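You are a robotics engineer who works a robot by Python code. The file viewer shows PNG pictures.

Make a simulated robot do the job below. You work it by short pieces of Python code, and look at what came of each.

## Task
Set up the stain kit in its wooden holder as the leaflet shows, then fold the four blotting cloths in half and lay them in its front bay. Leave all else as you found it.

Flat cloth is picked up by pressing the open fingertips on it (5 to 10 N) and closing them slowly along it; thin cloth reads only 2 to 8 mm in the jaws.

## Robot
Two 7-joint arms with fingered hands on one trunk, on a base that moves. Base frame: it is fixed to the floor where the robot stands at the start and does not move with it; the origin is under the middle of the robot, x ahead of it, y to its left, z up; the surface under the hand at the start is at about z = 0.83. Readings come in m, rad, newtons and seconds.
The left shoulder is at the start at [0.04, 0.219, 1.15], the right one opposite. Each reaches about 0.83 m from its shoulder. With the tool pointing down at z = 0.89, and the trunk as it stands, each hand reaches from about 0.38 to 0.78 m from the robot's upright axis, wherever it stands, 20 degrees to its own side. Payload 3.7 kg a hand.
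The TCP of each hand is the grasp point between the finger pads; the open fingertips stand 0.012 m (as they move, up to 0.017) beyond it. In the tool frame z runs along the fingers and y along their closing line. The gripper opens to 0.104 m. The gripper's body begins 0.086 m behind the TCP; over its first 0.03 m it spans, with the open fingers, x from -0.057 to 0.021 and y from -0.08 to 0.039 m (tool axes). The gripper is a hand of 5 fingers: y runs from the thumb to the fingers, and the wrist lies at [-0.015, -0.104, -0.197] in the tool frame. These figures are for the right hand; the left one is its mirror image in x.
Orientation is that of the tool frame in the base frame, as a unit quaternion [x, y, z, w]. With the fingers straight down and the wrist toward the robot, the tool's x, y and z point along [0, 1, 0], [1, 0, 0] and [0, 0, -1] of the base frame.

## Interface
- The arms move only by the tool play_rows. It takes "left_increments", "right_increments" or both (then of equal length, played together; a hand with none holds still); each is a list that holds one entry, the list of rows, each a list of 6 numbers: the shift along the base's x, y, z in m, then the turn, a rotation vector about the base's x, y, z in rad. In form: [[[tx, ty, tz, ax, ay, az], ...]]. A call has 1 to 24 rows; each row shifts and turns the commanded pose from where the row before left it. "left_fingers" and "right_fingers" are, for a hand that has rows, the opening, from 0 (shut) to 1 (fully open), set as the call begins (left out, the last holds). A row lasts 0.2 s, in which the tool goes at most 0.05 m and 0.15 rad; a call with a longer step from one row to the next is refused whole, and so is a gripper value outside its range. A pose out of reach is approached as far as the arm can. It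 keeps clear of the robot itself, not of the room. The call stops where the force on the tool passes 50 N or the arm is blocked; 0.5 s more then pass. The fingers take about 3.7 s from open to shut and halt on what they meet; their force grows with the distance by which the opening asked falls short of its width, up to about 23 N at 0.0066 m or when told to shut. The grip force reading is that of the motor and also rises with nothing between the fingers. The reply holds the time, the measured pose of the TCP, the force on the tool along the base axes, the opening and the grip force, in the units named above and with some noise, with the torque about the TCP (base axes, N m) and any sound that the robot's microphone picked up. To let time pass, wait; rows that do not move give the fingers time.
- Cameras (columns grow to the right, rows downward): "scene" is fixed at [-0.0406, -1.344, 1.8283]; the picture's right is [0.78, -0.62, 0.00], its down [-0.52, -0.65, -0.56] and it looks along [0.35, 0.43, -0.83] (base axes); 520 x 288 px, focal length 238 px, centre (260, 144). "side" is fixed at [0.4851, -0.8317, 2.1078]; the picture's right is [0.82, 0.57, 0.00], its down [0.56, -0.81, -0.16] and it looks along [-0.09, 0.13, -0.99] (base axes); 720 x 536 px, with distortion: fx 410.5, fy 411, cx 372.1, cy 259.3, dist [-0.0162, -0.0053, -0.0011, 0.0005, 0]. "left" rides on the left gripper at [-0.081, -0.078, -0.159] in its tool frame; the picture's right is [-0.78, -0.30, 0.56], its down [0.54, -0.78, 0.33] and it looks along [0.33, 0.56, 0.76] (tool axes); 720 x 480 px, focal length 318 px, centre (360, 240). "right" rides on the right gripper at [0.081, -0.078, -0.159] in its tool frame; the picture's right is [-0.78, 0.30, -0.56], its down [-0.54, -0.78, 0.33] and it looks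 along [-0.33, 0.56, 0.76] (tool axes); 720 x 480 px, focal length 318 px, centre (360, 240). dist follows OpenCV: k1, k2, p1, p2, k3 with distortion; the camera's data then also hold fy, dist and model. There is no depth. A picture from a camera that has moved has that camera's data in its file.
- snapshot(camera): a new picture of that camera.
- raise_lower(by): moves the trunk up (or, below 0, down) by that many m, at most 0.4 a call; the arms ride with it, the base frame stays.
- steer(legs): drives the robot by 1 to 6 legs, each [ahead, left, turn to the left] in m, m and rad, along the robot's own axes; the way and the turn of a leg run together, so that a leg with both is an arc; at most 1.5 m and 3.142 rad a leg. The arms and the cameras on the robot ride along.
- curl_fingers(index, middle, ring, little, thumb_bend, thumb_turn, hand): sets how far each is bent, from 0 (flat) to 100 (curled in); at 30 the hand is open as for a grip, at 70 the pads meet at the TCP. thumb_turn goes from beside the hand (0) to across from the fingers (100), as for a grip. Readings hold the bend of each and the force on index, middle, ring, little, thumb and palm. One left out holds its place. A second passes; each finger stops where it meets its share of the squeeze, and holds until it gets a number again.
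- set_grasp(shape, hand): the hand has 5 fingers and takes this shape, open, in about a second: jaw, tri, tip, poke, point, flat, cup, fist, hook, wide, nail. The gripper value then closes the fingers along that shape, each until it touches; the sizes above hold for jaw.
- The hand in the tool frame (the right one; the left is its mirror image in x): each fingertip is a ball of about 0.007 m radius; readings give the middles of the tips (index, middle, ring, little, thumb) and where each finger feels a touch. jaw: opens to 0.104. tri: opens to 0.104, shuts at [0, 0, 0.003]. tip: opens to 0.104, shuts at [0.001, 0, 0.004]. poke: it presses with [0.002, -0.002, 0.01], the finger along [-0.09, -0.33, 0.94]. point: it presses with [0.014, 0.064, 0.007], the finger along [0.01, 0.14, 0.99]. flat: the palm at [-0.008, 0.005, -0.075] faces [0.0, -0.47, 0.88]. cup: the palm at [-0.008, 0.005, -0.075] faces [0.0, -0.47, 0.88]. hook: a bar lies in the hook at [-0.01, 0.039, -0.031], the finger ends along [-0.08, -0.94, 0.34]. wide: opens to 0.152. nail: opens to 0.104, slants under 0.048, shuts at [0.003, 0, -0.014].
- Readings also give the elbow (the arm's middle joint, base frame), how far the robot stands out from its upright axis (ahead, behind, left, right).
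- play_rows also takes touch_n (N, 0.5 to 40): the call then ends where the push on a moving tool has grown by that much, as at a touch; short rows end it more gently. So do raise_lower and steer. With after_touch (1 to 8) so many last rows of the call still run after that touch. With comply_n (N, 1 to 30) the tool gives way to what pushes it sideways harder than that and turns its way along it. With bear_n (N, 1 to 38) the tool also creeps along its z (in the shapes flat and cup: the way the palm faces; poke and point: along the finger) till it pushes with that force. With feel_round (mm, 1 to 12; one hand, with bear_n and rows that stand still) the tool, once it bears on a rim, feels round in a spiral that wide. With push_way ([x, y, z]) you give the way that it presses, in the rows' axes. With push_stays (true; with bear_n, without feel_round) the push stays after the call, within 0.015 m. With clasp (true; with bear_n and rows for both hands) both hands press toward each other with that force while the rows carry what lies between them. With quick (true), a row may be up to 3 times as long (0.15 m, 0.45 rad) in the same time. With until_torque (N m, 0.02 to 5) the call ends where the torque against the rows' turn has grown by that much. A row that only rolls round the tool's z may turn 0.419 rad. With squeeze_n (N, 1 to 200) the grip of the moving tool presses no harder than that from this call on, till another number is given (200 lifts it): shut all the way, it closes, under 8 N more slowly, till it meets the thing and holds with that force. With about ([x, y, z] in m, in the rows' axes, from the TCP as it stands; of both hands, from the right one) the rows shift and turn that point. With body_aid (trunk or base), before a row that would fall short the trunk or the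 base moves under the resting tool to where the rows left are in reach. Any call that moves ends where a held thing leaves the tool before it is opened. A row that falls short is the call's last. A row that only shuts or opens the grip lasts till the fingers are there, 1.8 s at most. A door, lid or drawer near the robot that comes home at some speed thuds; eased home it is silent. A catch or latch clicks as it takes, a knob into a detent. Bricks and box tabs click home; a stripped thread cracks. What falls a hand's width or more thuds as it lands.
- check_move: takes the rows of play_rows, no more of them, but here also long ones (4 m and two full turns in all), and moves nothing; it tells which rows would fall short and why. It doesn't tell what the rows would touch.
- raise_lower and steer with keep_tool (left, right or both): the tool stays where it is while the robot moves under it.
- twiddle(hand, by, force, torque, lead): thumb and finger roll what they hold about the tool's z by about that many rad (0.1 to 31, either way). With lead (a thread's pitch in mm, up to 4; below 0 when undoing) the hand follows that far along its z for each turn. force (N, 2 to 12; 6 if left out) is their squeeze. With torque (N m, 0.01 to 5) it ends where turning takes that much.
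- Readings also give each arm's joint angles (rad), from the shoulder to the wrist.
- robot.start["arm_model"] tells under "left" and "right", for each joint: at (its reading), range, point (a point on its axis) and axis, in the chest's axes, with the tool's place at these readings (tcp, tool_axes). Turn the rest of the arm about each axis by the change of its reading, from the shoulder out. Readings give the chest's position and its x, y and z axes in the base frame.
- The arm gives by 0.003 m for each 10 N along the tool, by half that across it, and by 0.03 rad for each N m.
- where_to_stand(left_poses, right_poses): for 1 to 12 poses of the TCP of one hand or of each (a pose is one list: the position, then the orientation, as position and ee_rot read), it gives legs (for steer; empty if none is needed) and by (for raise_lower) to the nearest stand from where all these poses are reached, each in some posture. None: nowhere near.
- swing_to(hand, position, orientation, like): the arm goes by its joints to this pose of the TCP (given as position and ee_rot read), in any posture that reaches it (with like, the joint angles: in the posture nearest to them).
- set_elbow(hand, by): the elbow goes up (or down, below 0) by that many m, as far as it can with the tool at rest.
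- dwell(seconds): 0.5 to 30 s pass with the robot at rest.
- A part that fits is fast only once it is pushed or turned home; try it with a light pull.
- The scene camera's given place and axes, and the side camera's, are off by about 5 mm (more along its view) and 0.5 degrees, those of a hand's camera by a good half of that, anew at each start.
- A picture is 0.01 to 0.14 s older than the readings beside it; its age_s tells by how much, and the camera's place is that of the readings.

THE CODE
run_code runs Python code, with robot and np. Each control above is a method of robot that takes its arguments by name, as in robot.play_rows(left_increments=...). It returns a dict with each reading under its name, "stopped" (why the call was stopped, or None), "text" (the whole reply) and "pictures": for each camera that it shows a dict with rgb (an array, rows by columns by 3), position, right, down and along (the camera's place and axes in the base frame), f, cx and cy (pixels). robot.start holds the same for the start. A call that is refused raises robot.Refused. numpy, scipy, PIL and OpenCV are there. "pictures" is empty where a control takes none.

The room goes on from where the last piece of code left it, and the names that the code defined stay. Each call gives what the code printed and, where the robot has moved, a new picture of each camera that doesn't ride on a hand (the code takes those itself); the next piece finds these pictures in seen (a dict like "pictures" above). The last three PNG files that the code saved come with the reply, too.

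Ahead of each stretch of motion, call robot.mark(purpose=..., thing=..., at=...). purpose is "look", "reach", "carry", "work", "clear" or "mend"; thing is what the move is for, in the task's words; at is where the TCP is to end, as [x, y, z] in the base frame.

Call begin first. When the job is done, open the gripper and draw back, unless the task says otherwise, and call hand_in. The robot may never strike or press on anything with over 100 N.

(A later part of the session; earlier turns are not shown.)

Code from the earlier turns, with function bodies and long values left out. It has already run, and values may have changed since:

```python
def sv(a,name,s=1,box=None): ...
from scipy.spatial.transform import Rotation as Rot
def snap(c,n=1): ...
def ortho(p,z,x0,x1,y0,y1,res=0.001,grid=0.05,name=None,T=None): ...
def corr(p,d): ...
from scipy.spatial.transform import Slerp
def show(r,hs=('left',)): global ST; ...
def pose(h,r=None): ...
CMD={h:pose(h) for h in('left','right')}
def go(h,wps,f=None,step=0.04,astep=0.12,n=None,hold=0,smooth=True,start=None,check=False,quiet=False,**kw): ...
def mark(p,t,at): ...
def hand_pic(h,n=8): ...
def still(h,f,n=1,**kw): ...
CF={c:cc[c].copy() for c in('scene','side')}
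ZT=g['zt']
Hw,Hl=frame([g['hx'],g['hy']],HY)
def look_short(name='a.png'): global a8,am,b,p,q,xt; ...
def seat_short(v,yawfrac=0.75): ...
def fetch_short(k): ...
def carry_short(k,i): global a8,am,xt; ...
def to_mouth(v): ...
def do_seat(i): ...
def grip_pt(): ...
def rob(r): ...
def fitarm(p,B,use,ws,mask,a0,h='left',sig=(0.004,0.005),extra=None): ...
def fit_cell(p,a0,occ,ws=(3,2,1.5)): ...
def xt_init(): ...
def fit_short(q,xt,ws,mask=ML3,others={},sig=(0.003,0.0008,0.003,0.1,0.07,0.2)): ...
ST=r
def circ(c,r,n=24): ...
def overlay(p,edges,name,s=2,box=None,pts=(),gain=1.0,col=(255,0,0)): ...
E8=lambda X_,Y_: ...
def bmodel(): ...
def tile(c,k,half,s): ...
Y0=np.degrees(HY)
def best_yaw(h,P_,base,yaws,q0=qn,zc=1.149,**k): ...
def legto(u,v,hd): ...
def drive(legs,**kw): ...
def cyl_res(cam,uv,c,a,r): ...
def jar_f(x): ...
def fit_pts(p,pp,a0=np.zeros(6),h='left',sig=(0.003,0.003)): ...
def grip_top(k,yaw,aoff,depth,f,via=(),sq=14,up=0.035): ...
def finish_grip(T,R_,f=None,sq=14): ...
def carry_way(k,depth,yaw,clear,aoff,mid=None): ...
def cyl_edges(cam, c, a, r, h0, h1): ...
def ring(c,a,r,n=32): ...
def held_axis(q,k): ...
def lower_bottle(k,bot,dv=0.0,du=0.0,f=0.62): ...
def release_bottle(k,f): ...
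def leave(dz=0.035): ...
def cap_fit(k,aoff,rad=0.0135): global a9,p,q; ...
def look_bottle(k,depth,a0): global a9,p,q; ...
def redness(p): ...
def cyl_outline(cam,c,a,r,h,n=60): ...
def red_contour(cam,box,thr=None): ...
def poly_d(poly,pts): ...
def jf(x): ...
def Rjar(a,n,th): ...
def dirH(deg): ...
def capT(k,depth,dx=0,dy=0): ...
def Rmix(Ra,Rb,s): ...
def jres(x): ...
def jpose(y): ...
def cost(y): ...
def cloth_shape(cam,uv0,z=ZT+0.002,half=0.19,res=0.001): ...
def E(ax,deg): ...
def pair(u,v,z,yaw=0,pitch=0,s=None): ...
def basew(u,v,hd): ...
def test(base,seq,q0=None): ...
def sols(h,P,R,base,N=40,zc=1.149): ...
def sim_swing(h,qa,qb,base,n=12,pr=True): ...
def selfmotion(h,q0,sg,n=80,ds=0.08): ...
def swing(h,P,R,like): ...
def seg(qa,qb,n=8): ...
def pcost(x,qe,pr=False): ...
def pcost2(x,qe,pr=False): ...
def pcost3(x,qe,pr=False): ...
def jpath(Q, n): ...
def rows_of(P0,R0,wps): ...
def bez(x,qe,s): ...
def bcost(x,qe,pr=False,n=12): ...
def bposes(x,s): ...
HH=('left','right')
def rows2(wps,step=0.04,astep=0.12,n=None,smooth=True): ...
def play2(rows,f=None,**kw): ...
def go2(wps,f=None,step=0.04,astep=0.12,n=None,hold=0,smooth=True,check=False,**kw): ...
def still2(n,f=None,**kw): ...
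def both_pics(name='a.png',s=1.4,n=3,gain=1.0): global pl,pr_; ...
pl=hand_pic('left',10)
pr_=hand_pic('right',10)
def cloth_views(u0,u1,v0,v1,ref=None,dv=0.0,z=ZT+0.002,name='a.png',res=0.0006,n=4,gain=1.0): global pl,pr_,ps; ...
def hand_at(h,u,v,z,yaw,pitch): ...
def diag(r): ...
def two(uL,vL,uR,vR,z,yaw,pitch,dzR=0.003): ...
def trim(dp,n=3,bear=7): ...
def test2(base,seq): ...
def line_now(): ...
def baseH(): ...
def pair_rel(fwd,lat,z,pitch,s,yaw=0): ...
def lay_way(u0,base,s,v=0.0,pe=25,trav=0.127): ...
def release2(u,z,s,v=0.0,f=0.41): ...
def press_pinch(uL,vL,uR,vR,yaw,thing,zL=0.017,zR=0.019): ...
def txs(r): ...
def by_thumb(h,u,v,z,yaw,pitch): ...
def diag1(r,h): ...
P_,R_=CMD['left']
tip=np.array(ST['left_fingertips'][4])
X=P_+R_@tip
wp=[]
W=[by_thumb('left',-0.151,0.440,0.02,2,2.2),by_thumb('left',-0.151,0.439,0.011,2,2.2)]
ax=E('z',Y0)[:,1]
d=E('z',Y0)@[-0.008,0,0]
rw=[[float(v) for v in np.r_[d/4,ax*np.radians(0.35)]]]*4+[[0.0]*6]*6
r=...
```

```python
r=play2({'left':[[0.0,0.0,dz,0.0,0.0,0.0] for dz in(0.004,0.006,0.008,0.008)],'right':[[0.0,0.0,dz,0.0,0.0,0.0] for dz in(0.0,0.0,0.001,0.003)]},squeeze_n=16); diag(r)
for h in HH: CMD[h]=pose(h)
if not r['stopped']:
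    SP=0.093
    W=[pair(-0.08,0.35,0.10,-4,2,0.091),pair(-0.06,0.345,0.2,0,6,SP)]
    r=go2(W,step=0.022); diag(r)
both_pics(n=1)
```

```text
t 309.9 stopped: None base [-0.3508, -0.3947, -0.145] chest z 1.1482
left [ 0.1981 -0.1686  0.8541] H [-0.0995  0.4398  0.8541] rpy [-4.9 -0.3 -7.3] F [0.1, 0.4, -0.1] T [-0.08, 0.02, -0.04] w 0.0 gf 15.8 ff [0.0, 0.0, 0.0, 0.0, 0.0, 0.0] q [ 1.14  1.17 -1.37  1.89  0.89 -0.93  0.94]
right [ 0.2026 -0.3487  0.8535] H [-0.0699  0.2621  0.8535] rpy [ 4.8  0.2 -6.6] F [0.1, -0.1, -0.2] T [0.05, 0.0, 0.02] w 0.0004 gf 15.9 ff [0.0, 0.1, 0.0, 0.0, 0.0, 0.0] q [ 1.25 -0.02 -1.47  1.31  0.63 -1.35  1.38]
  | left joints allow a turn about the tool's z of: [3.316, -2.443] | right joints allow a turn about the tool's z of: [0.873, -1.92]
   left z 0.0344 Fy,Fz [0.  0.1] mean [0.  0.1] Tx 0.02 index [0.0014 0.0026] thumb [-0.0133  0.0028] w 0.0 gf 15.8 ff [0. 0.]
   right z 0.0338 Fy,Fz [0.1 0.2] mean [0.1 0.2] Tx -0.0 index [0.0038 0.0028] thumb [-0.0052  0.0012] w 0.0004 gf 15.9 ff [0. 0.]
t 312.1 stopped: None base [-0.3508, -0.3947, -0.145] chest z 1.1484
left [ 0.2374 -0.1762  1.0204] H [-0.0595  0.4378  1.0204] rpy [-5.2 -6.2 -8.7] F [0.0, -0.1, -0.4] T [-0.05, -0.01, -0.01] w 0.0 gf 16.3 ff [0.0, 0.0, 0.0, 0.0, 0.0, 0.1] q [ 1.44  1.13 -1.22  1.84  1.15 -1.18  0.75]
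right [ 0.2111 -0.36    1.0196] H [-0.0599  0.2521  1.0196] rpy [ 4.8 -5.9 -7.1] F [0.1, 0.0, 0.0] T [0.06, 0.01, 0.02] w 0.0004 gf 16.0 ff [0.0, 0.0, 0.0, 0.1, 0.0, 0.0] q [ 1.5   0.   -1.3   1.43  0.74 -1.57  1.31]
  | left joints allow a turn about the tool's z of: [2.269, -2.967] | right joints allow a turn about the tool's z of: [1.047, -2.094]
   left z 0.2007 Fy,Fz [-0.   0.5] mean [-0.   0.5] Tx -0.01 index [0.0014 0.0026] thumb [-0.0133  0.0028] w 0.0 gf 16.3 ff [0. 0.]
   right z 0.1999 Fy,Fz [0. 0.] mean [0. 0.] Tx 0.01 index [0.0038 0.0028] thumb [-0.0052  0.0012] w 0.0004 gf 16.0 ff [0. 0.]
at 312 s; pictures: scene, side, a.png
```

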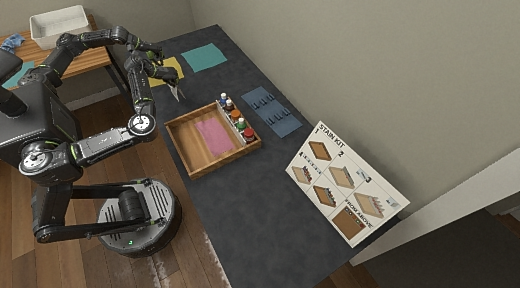

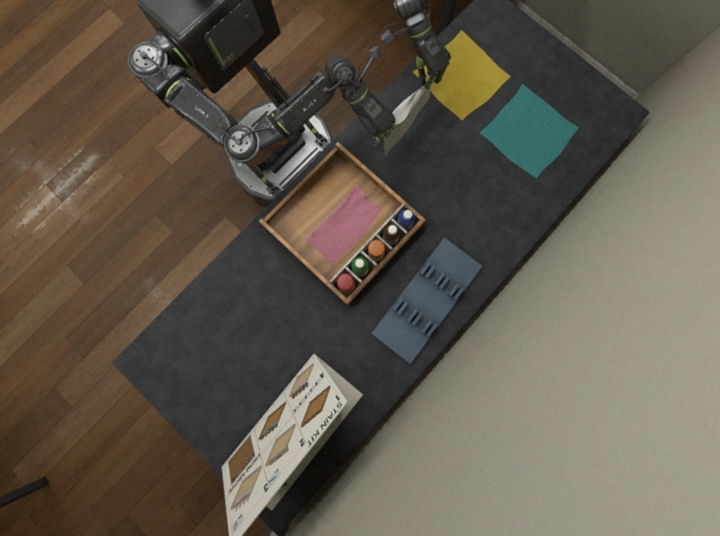

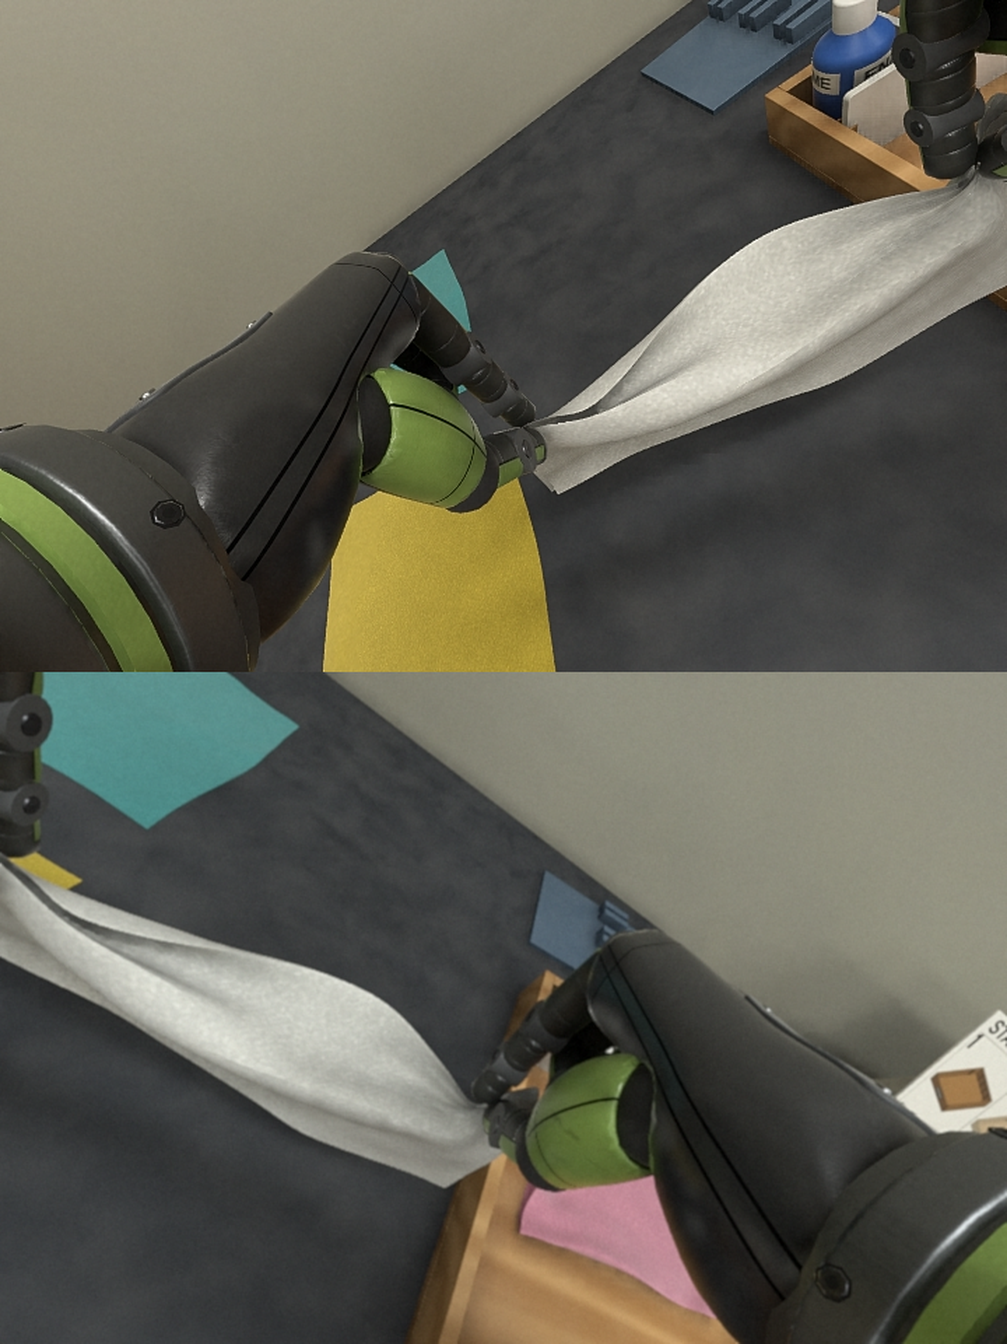

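```python
def lay_front(u0,base,s,v=0.0,trav=0.112,L=0.0):
    b=base-0.009
    pts=[(u0+0.006,0.168+b,0),(u0,0.138+b+L,-1),(u0+0.022,0.116+b+L,-4),(u0+0.052,0.09+b+L*0.6,-8),(u0+0.088,0.056+b,-12),(u0+trav,0.030+b,-15)]
    return [pair(u,v,z,0,p_,s) for u,z,p_ in pts]
W1=[pair(-0.12,0.06,0.195,0,2,SP)]+lay_front(-0.16,0.009,SP,v=0.002)
rowsA=rows2(W1[:2],0.035); 
t=robot.check_move(**{h+'_increments':[rows2(W1,0.04)[h]] for h in HH})['text']; print(t)
def rows_var(wps,steps):
    """both hands, a speed per leg"""
    seqs={h:[CMD[h]]+[w[h] for w in wps] for h in HH}
    L=[max(max(np.linalg.norm(seqs[h][i+1][0]-seqs[h][i][0])/steps[i],Rot.from_matrix(seqs[h][i+1][1]@seqs[h][i][1].T).magnitude()/0.1) for h in HH) for i in range(len(wps))]
    T=np.r_[0,np.cumsum(L)]; N=min(24,int(np.ceil(T[-1]))+1); w=np.ones(N); w[0]=0.5; w[-1]=0.5
    s=np.clip(np.r_[0,np.cumsum(w)]/w.sum()*T[-1],0,T[-1]); out={}
    for h in HH:
        PP=np.stack([np.interp(s,T,[x[0][k] for x in seqs[h]]) for k in range(3)],1); RR=Slerp(T,Rot.from_matrix(np.array([x[1] for x in seqs[h]])))(s)
        out[h]=[[float(v) for v in np.r_[PP[i+1]-PP[i],(RR[i+1]*RR[i].inv()).as_rotvec()]] for i in range(N)]
    return out
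def go_var(wps,steps,f=None,**kw):
    r=play2(rows_var(wps,steps),f,**kw)
    for h in HH: CMD[h]=pose(h,r) if r['stopped'] else wps[-1][h]
    return r
assert t.startswith('every')
mark('carry','white blotting cloth',W1[-1]['left'][0])
r=go_var(W1,[0.036,0.024,0.016,0.018,0.018,0.018,0.018]); diag(r)
cloth_views(-0.2,0.2,-0.2,0.2,None,z=ZT+0.012,res=0.0008,n=1); sv(np.vstack([pl['rgb'],pr_['rgb']]),'c.png',1.4)
```

```text
every row is in reach
left fingertips at the last pose, as now bent (base frame): [[0.202, -0.52, 0.847], [0.217, -0.505, 0.906], [0.217, -0.488, 0.911], [0.22, -0.476, 0.915], [0.188, -0.515, 0.85]]
right fingertips at the last pose, as now bent (base frame): [[0.178, -0.699, 0.846], [0.186, -0.717, 0.906], [0.182, -0.733, 0.911], [0.182, -0.746, 0.915], [0.169, -0.707, 0.849]]
t 318.5 stopped: None base [-0.3508, -0.3947, -0.145] chest z 1.1481
left [ 0.202  -0.5171  0.8498] H [-0.0471  0.0953  0.8498] rpy [-5.4 14.8 -9.1] F [0.0, -0.2, -0.1] T [-0.04, 0.01, 0.0] w 0.0 gf 15.9 ff [0.0, 0.0, 0.0, 0.0, 0.0, 0.1] q [ 1.32  0.12 -1.45  1.19  1.   -1.3   1.13]
right [ 0.1753 -0.7003  0.8497] H [-0.048  -0.0899  0.8497] rpy [ 5.2 15.1 -6.8] F [-0.3, 0.4, 0.2] T [-0.01, -0.03, -0.01] w 0.0004 gf 15.8 ff [0.0, 0.0, 0.0, 0.0, 0.1, 0.0] q [ 1.18  0.77 -1.23  1.48  1.11 -1.25  0.7 ]
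  | left joints allow a turn about the tool's z of: [1.396, -0.873] | right joints allow a turn about the tool's z of: [1.92, -1.396]
   left z 0.0301 Fy,Fz [0.1 0.2] mean [0.1 0.2] Tx 0.01 index [0.0014 0.0026] thumb [-0.0133  0.0028] w 0.0 gf 15.9 ff [0. 0.]
   right z 0.03 Fy,Fz [-0.4 -0. ] mean [-0.4 -0. ] Tx -0.04 index [0.0038 0.0028] thumb [-0.0052  0.0012] w 0.0004 gf 15.8 ff [0.  0.1]
at 318 s; pictures: scene, side, a.png, c.png
```

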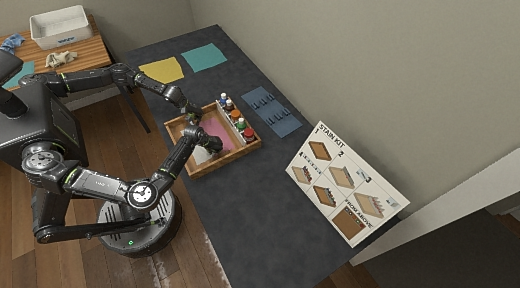

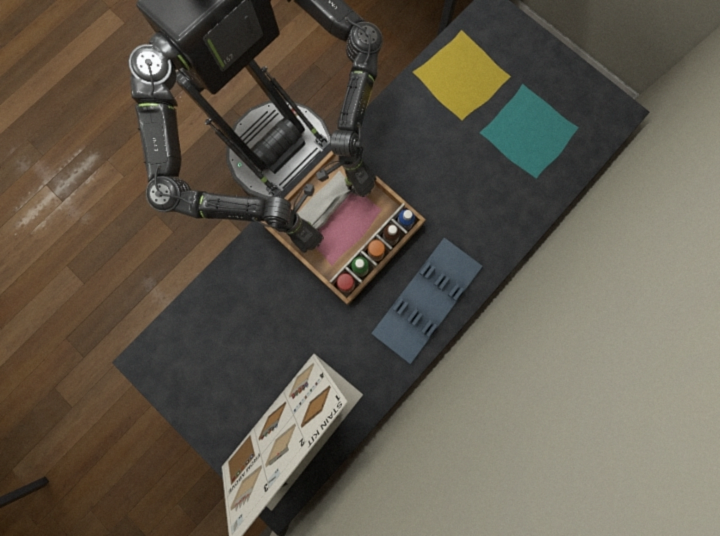

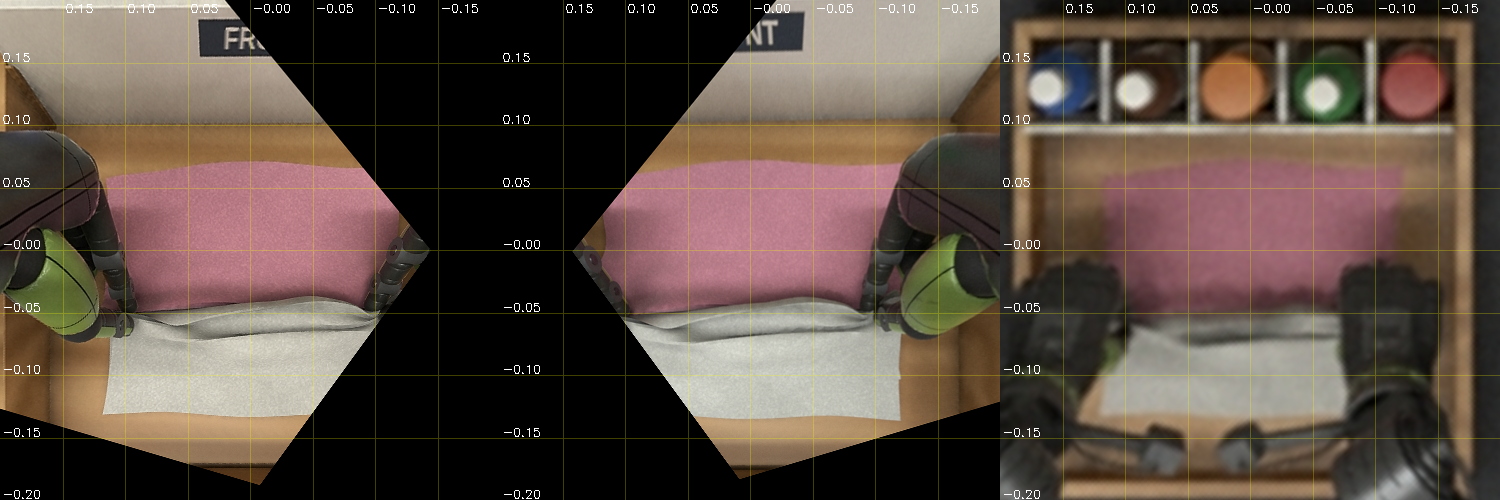

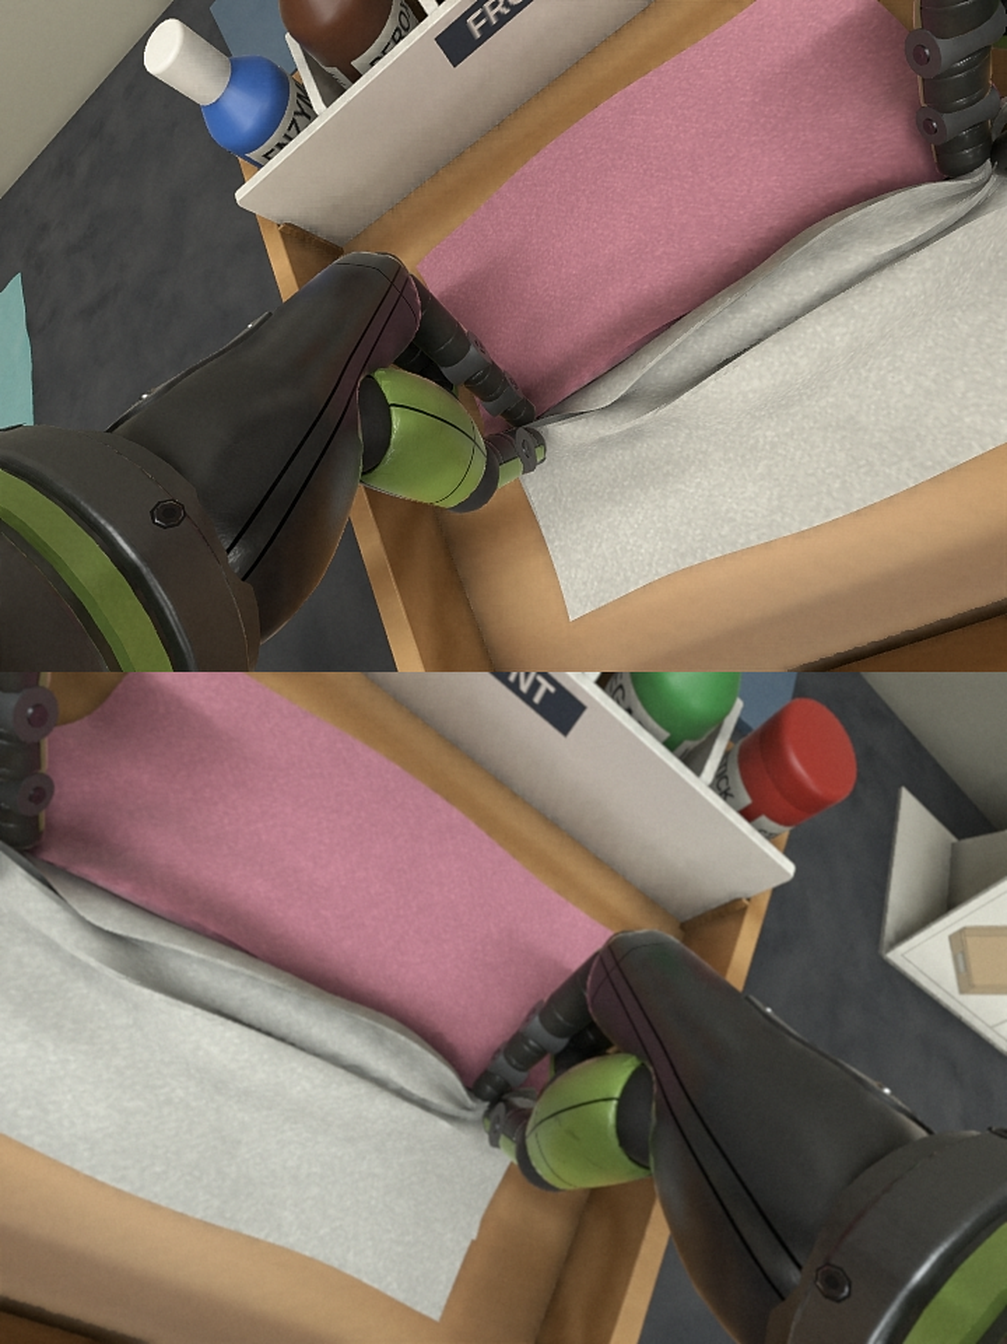

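```python
pl=hand_pic('left',8); pr_=hand_pic('right',8)
def enh(a,lo_=60,hi_=235): return np.clip((a-lo_)/(hi_-lo_)*255,0,255)
sv(enh(pl['rgb'],80,235),'a.png',3.2,(320,100,720,480)); sv(enh(pr_['rgb'],70,215),'b.png',3.2,(0,100,400,480))
psn=corr(snap('scene',12),CF['scene']); sv(np.clip(psn['rgb']*1.3,0,255),'c.png',10,(160,95,270,185))
```

```text
at 318 s; pictures: a.png, b.png, c.png
```

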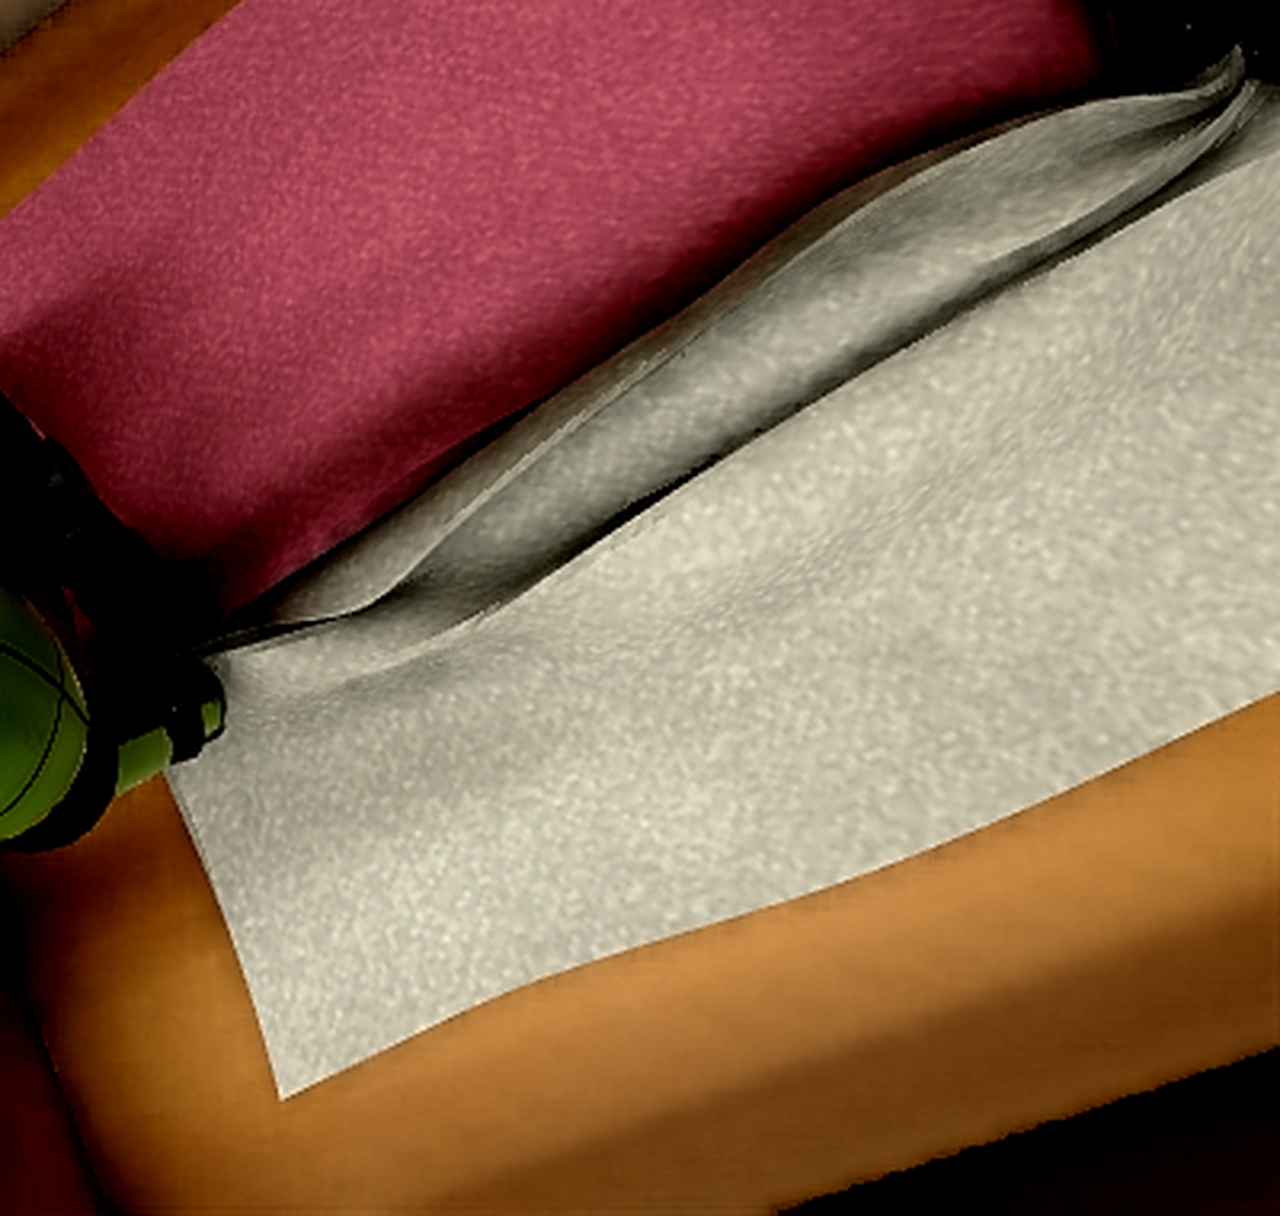

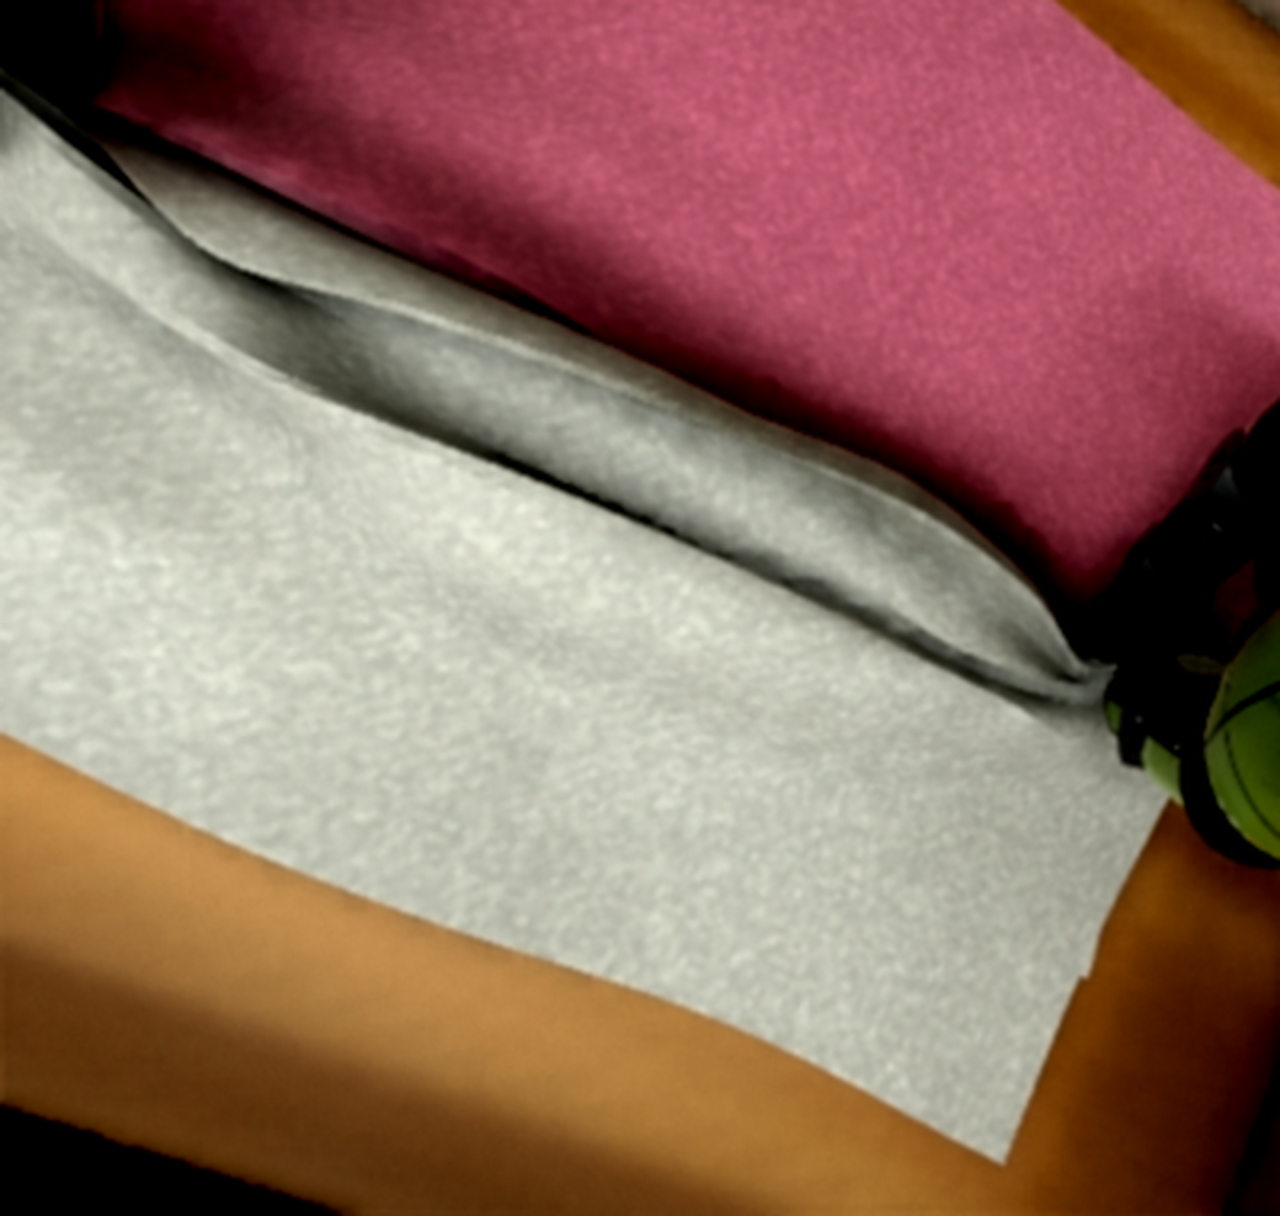

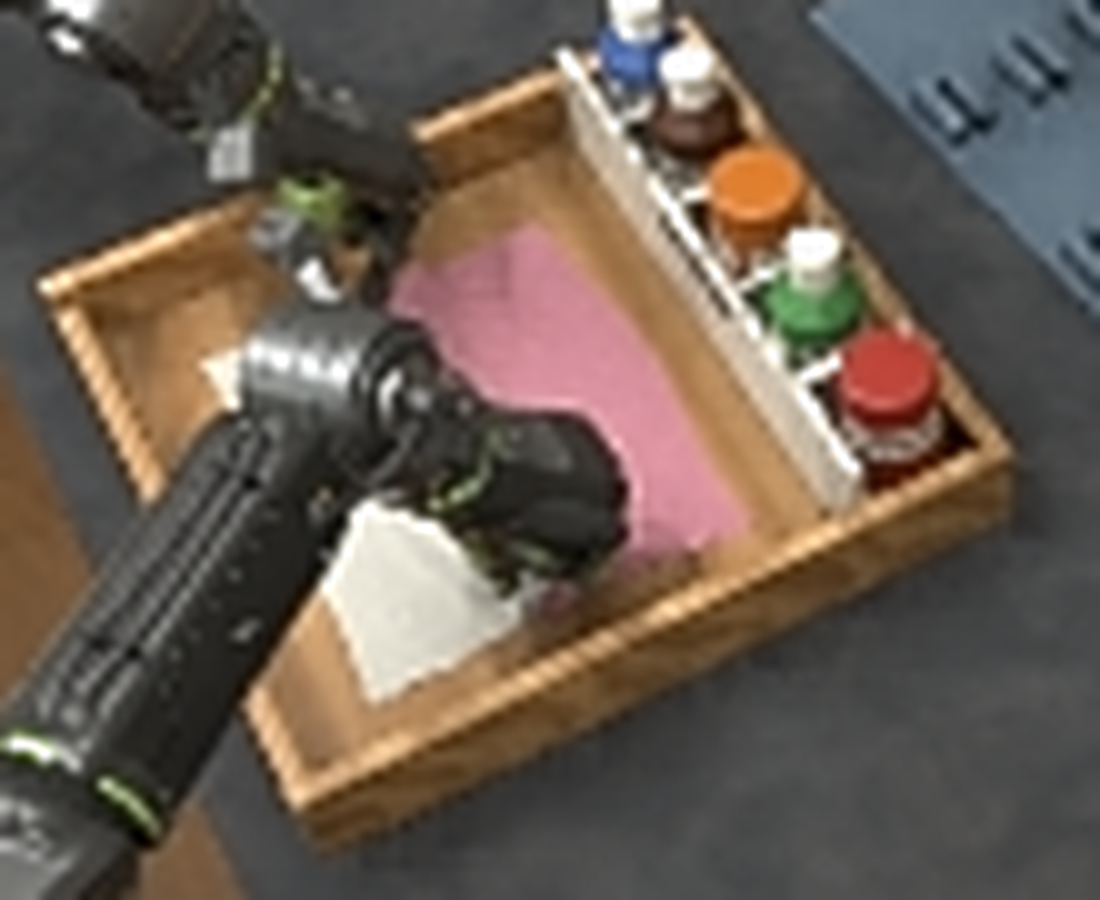

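```python
pts=[(-0.08,0.075,-10),(-0.07,0.135,-2),(0.04,0.172,8),(0.086,0.14,14),(0.07,0.112,20),(0.04,0.097,26),(0.002,0.064,34),(-0.03,0.036,40)]
W=[pair(u,0.001,z,0,p_,SP+0.001) for u,z,p_ in pts]
t=robot.check_move(**{h+'_increments':[rows2(W,0.04)[h]] for h in HH})['text']; print(t)
assert t.startswith('every')
mark('mend','white blotting cloth',W[-1]['left'][0])
r=go_var(W[:4],[0.024,0.028,0.028,0.018]); diag(r)
both_pics('a.png',n=1)
```

```text
every row is in reach
left fingertips at the last pose, as now bent (base frame): [[0.222, -0.522, 0.854], [0.183, -0.5, 0.899], [0.18, -0.483, 0.901], [0.18, -0.47, 0.904], [0.211, -0.518, 0.845]]
right fingertips at the last pose, as now bent (base frame): [[0.198, -0.704, 0.856], [0.152, -0.714, 0.899], [0.145, -0.73, 0.901], [0.141, -0.742, 0.904], [0.189, -0.712, 0.851]]
t 321.7 stopped: None base [-0.3508, -0.3947, -0.145] chest z 1.1491
left [ 0.3344 -0.5356  0.959 ] H [0.0866 0.0954 0.959 ] rpy [ -4.8 -13.9  -8.8] F [0.1, -0.1, -0.2] T [-0.07, 0.02, -0.05] w 0.0 gf 16.3 ff [0.0, 0.1, 0.0, 0.0, 0.0, 0.0] q [ 1.46  0.05 -1.45  1.    0.68 -1.05  1.14]
right [ 0.3077 -0.7211  0.9591] H [ 0.086  -0.092   0.9591] rpy [  5.  -14.1  -6.8] F [-0.2, 0.4, -0.2] T [0.05, -0.04, 0.01] w 0.0004 gf 16.0 ff [0.0, 0.0, 0.0, 0.1, 0.0, 0.0] q [ 1.28  0.68 -1.15  1.32  0.85 -0.94  0.67]
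  | left joints allow a turn about the tool's z of: [1.222, -0.698] | right joints allow a turn about the tool's z of: [1.571, -1.222]
   left z 0.1393 Fy,Fz [0.1 0.3] mean [0.1 0.3] Tx 0.02 index [0.0014 0.0026] thumb [-0.0133  0.0028] w 0.0 gf 16.3 ff [0. 0.]
   right z 0.1394 Fy,Fz [-0.3  0.2] mean [-0.3  0.2] Tx -0.04 index [0.0038 0.0028] thumb [-0.0052  0.0012] w 0.0004 gf 16.0 ff [0. 0.]
at 322 s; pictures: scene, side, a.png
```

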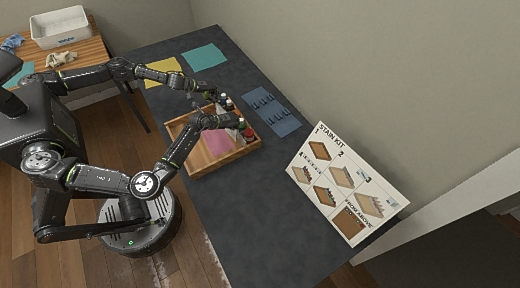

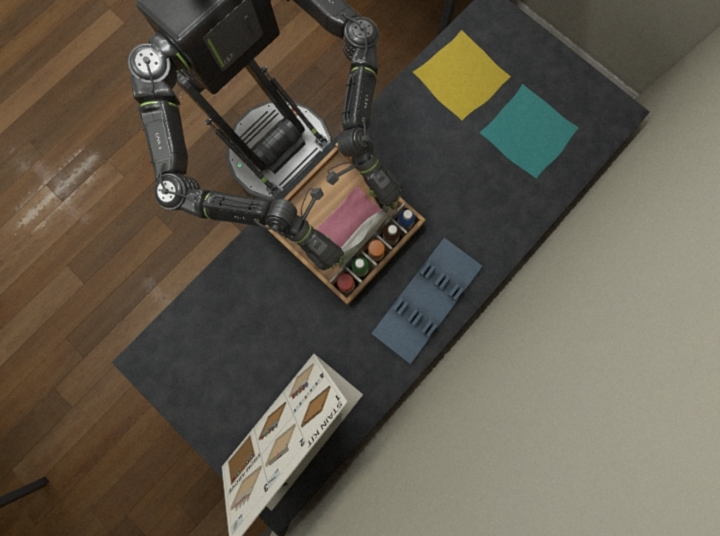

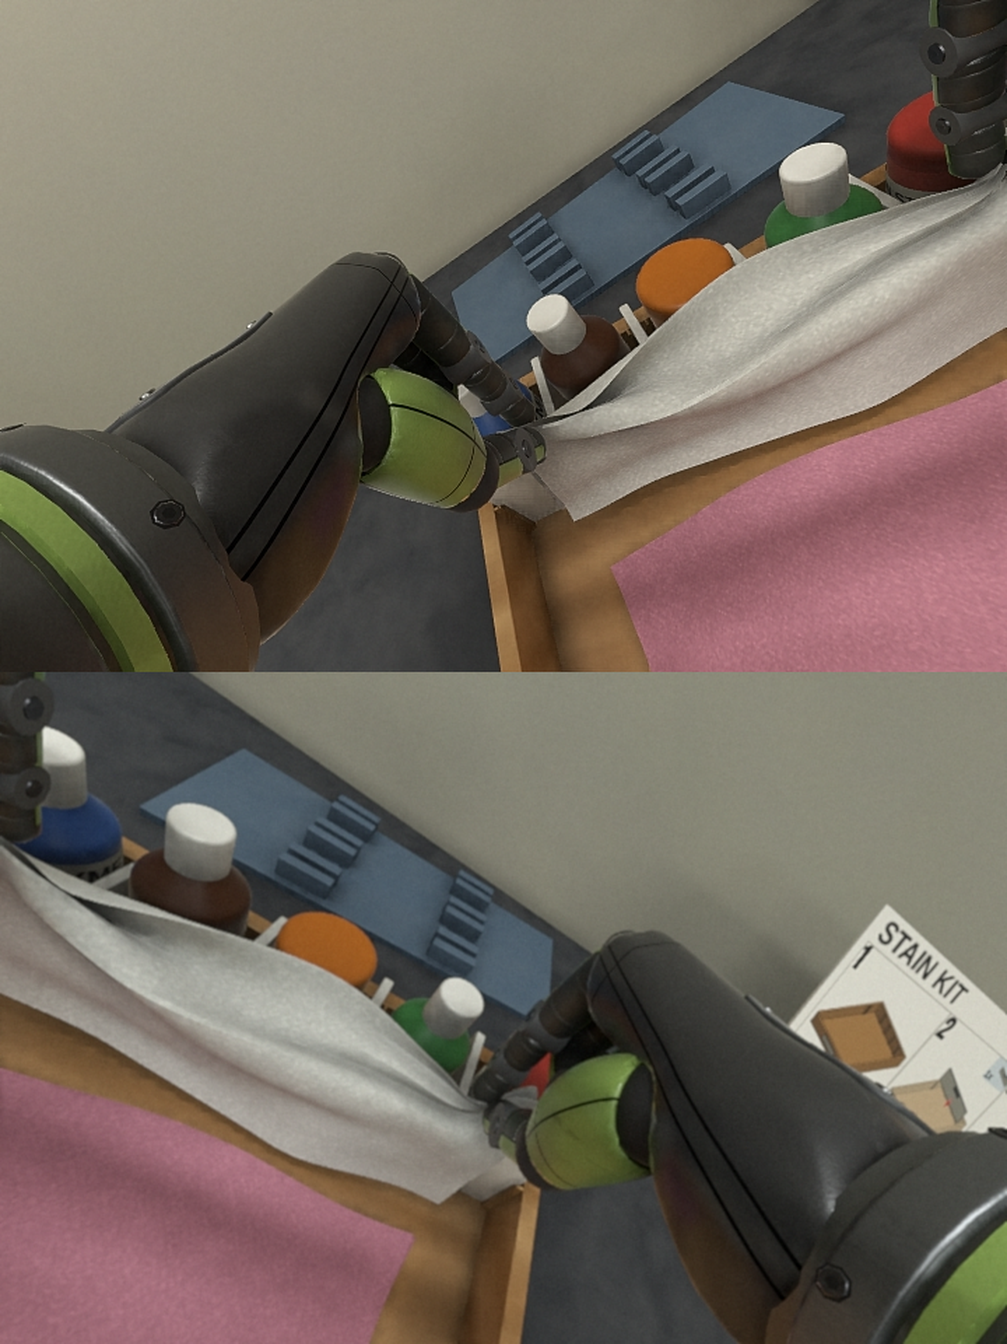

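```python
mark('carry','white blotting cloth',W[-1]['left'][0])
r=go_var(W[4:],[0.016,0.016,0.017,0.015]); diag(r)
cloth_views(-0.2,0.2,-0.2,0.2,None,z=ZT+0.014,res=0.0008,n=2); sv(np.vstack([pl['rgb'],pr_['rgb']]),'c.png',1.4)
```

```text
t 324.5 stopped: None base [-0.3508, -0.3947, -0.145] chest z 1.1485
left [ 0.219  -0.5193  0.8551] H [-0.0299  0.0955  0.8551] rpy [ -4.3 -40.3  -9.2] F [-0.2, -0.8, -0.3] T [-0.07, -0.05, -0.04] w 0.0 gf 16.0 ff [0.1, 0.0, 0.1, 0.0, 0.0, 0.1] q [ 1.15  0.22 -1.75  1.59 -0.26 -1.34  1.84]
right [ 0.1927 -0.7048  0.8549] H [-0.0301 -0.0919  0.8549] rpy [  4.1 -40.1  -6.5] F [0.6, 0.6, 0.4] T [0.08, 0.08, 0.1] w 0.0 gf 16.3 ff [0.0, 0.0, 0.0, 0.1, 0.0, 0.1] q [ 0.53  0.9  -0.93  1.86 -0.38 -0.7   1.49]
  | left joints allow a turn about the tool's z of: [3.84, -2.094] | right joints allow a turn about the tool's z of: [3.316, -5.411]
   left z 0.0354 Fy,Fz [-0.2  0.3] mean [-0.2  0.3] Tx -0.05 index [0.0014 0.0026] thumb [-0.0133  0.0028] w 0.0 gf 16.0 ff [0.1 0. ]
   right z 0.0352 Fy,Fz [0.6 0.1] mean [0.6 0.1] Tx 0.09 index [0.0033 0.0025] thumb [-0.0061  0.0005] w 0.0 gf 16.3 ff [0. 0.]
at 324 s; pictures: scene, side, a.png, c.png
```

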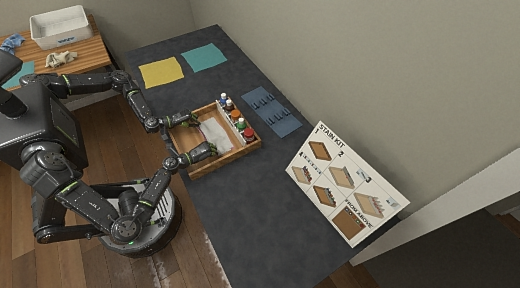

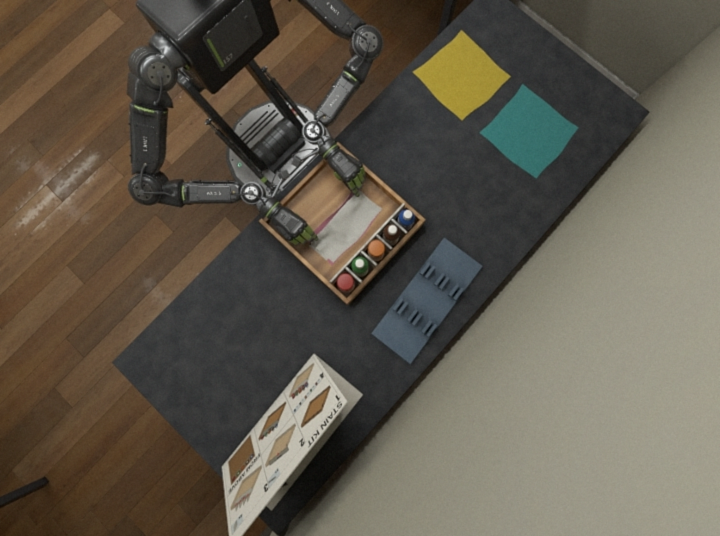

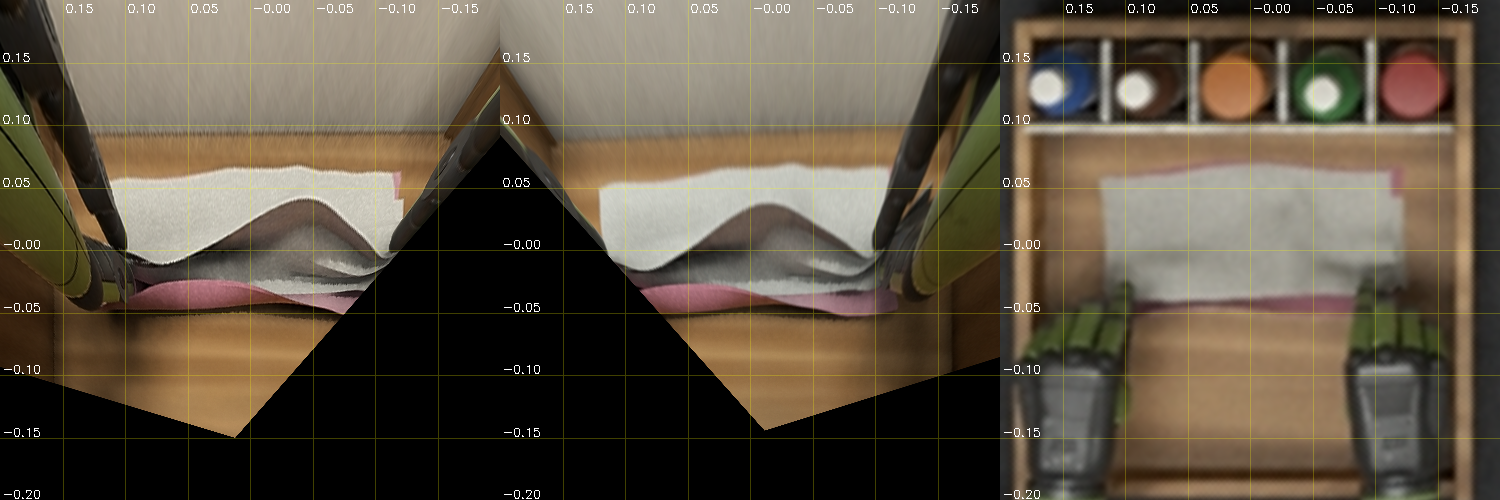

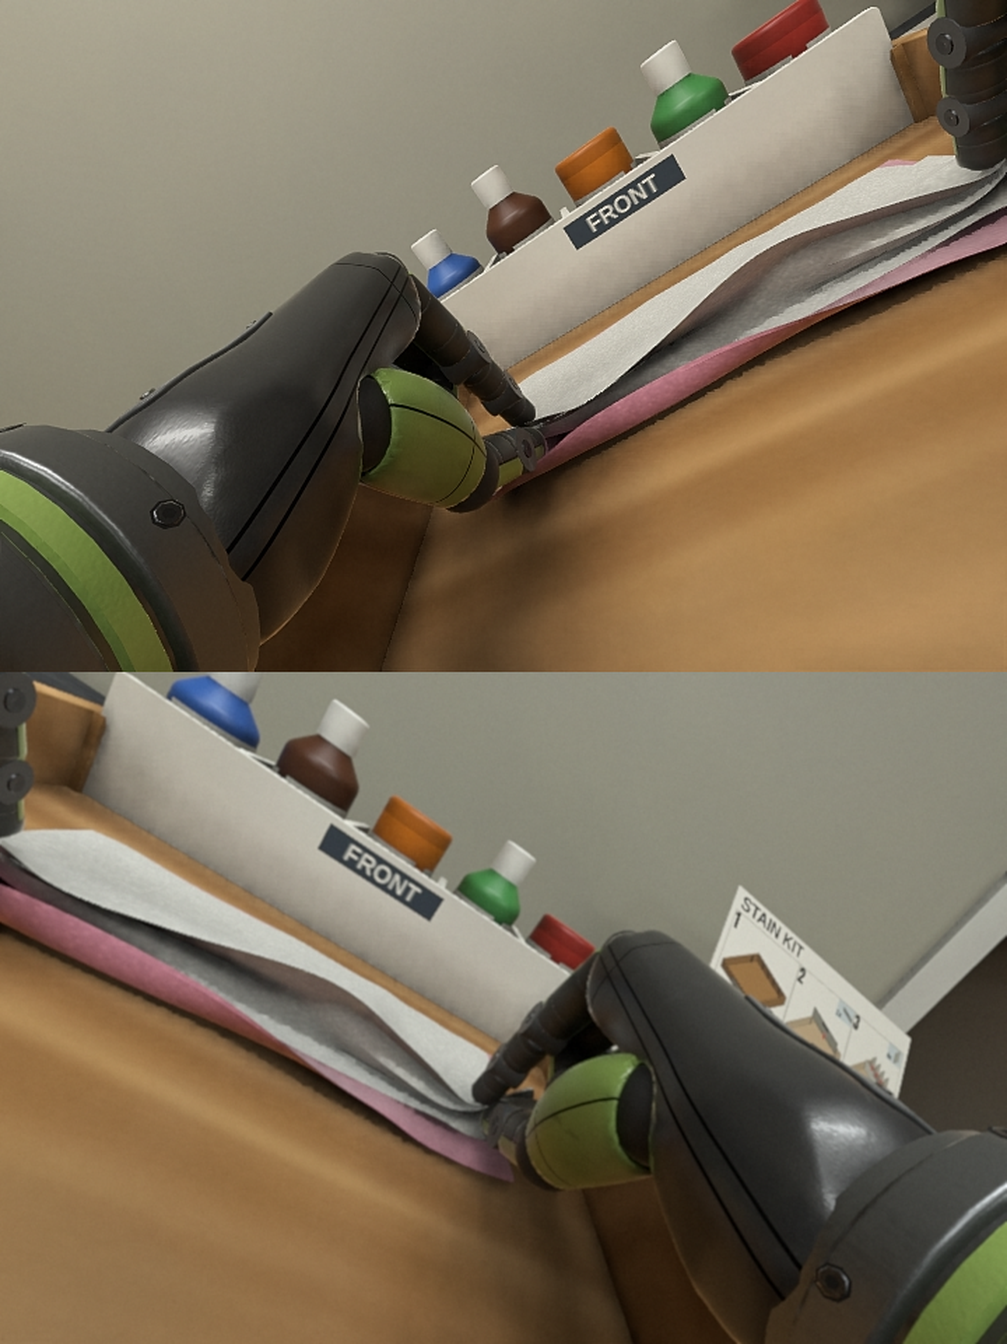

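```python
mark('clear','white blotting cloth',pair(-0.07,0,0.08,0,30,SP)['left'][0])
r=go2([pair(-0.043,0.001,0.046,0,38,SP+0.001)],f=0.33,n=6,smooth=False); diag(r)
both_pics('c.png',n=2)
ps=corr(snap('side',8),CF['side']); ortho(ps,ZT+0.014,-0.2,0.2,-0.2,0.2,0.0005,0.05,'b.png',T=Hw);
```

```text
t 326.1 stopped: None base [-0.3508, -0.3947, -0.145] chest z 1.1485
left [ 0.2074 -0.5176  0.8656] H [-0.0417  0.0955  0.8656] rpy [ -4.3 -38.4  -9.3] F [0.2, 0.3, -0.3] T [-0.05, -0.03, -0.05] w 0.0359 gf 0.0 ff [0.1, 0.0, 0.0, 0.1, 0.1, 0.0] q [ 1.16  0.24 -1.72  1.66 -0.21 -1.38  1.79]
right [ 0.1801 -0.7033  0.8659] H [-0.0428 -0.0922  0.8659] rpy [  4.3 -38.2  -6.6] F [-0.1, -0.4, 0.2] T [0.04, 0.01, 0.04] w 0.0363 gf 0.0 ff [0.0, 0.0, 0.0, 0.0, 0.1, 0.0] q [ 0.55  0.95 -0.94  1.94 -0.28 -0.75  1.44]
  | left joints allow a turn about the tool's z of: [3.84, -2.094] | right joints allow a turn about the tool's z of: [2.618, -5.411]
   left z 0.0459 Fy,Fz [-0.1  0.4] mean [-0.1  0.4] Tx -0.03 index [0.0247 0.0036] thumb [-0.0249  0.0029] w 0.0359 gf 0.0 ff [0.1 0.1]
   right z 0.0462 Fy,Fz [ 0.  -0.2] mean [ 0.  -0.2] Tx 0.01 index [0.0249 0.0048] thumb [-0.0258  0.0024] w 0.0363 gf 0.0 ff [0.  0.1]
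at 326 s; pictures: scene, side, c.png, b.png
```

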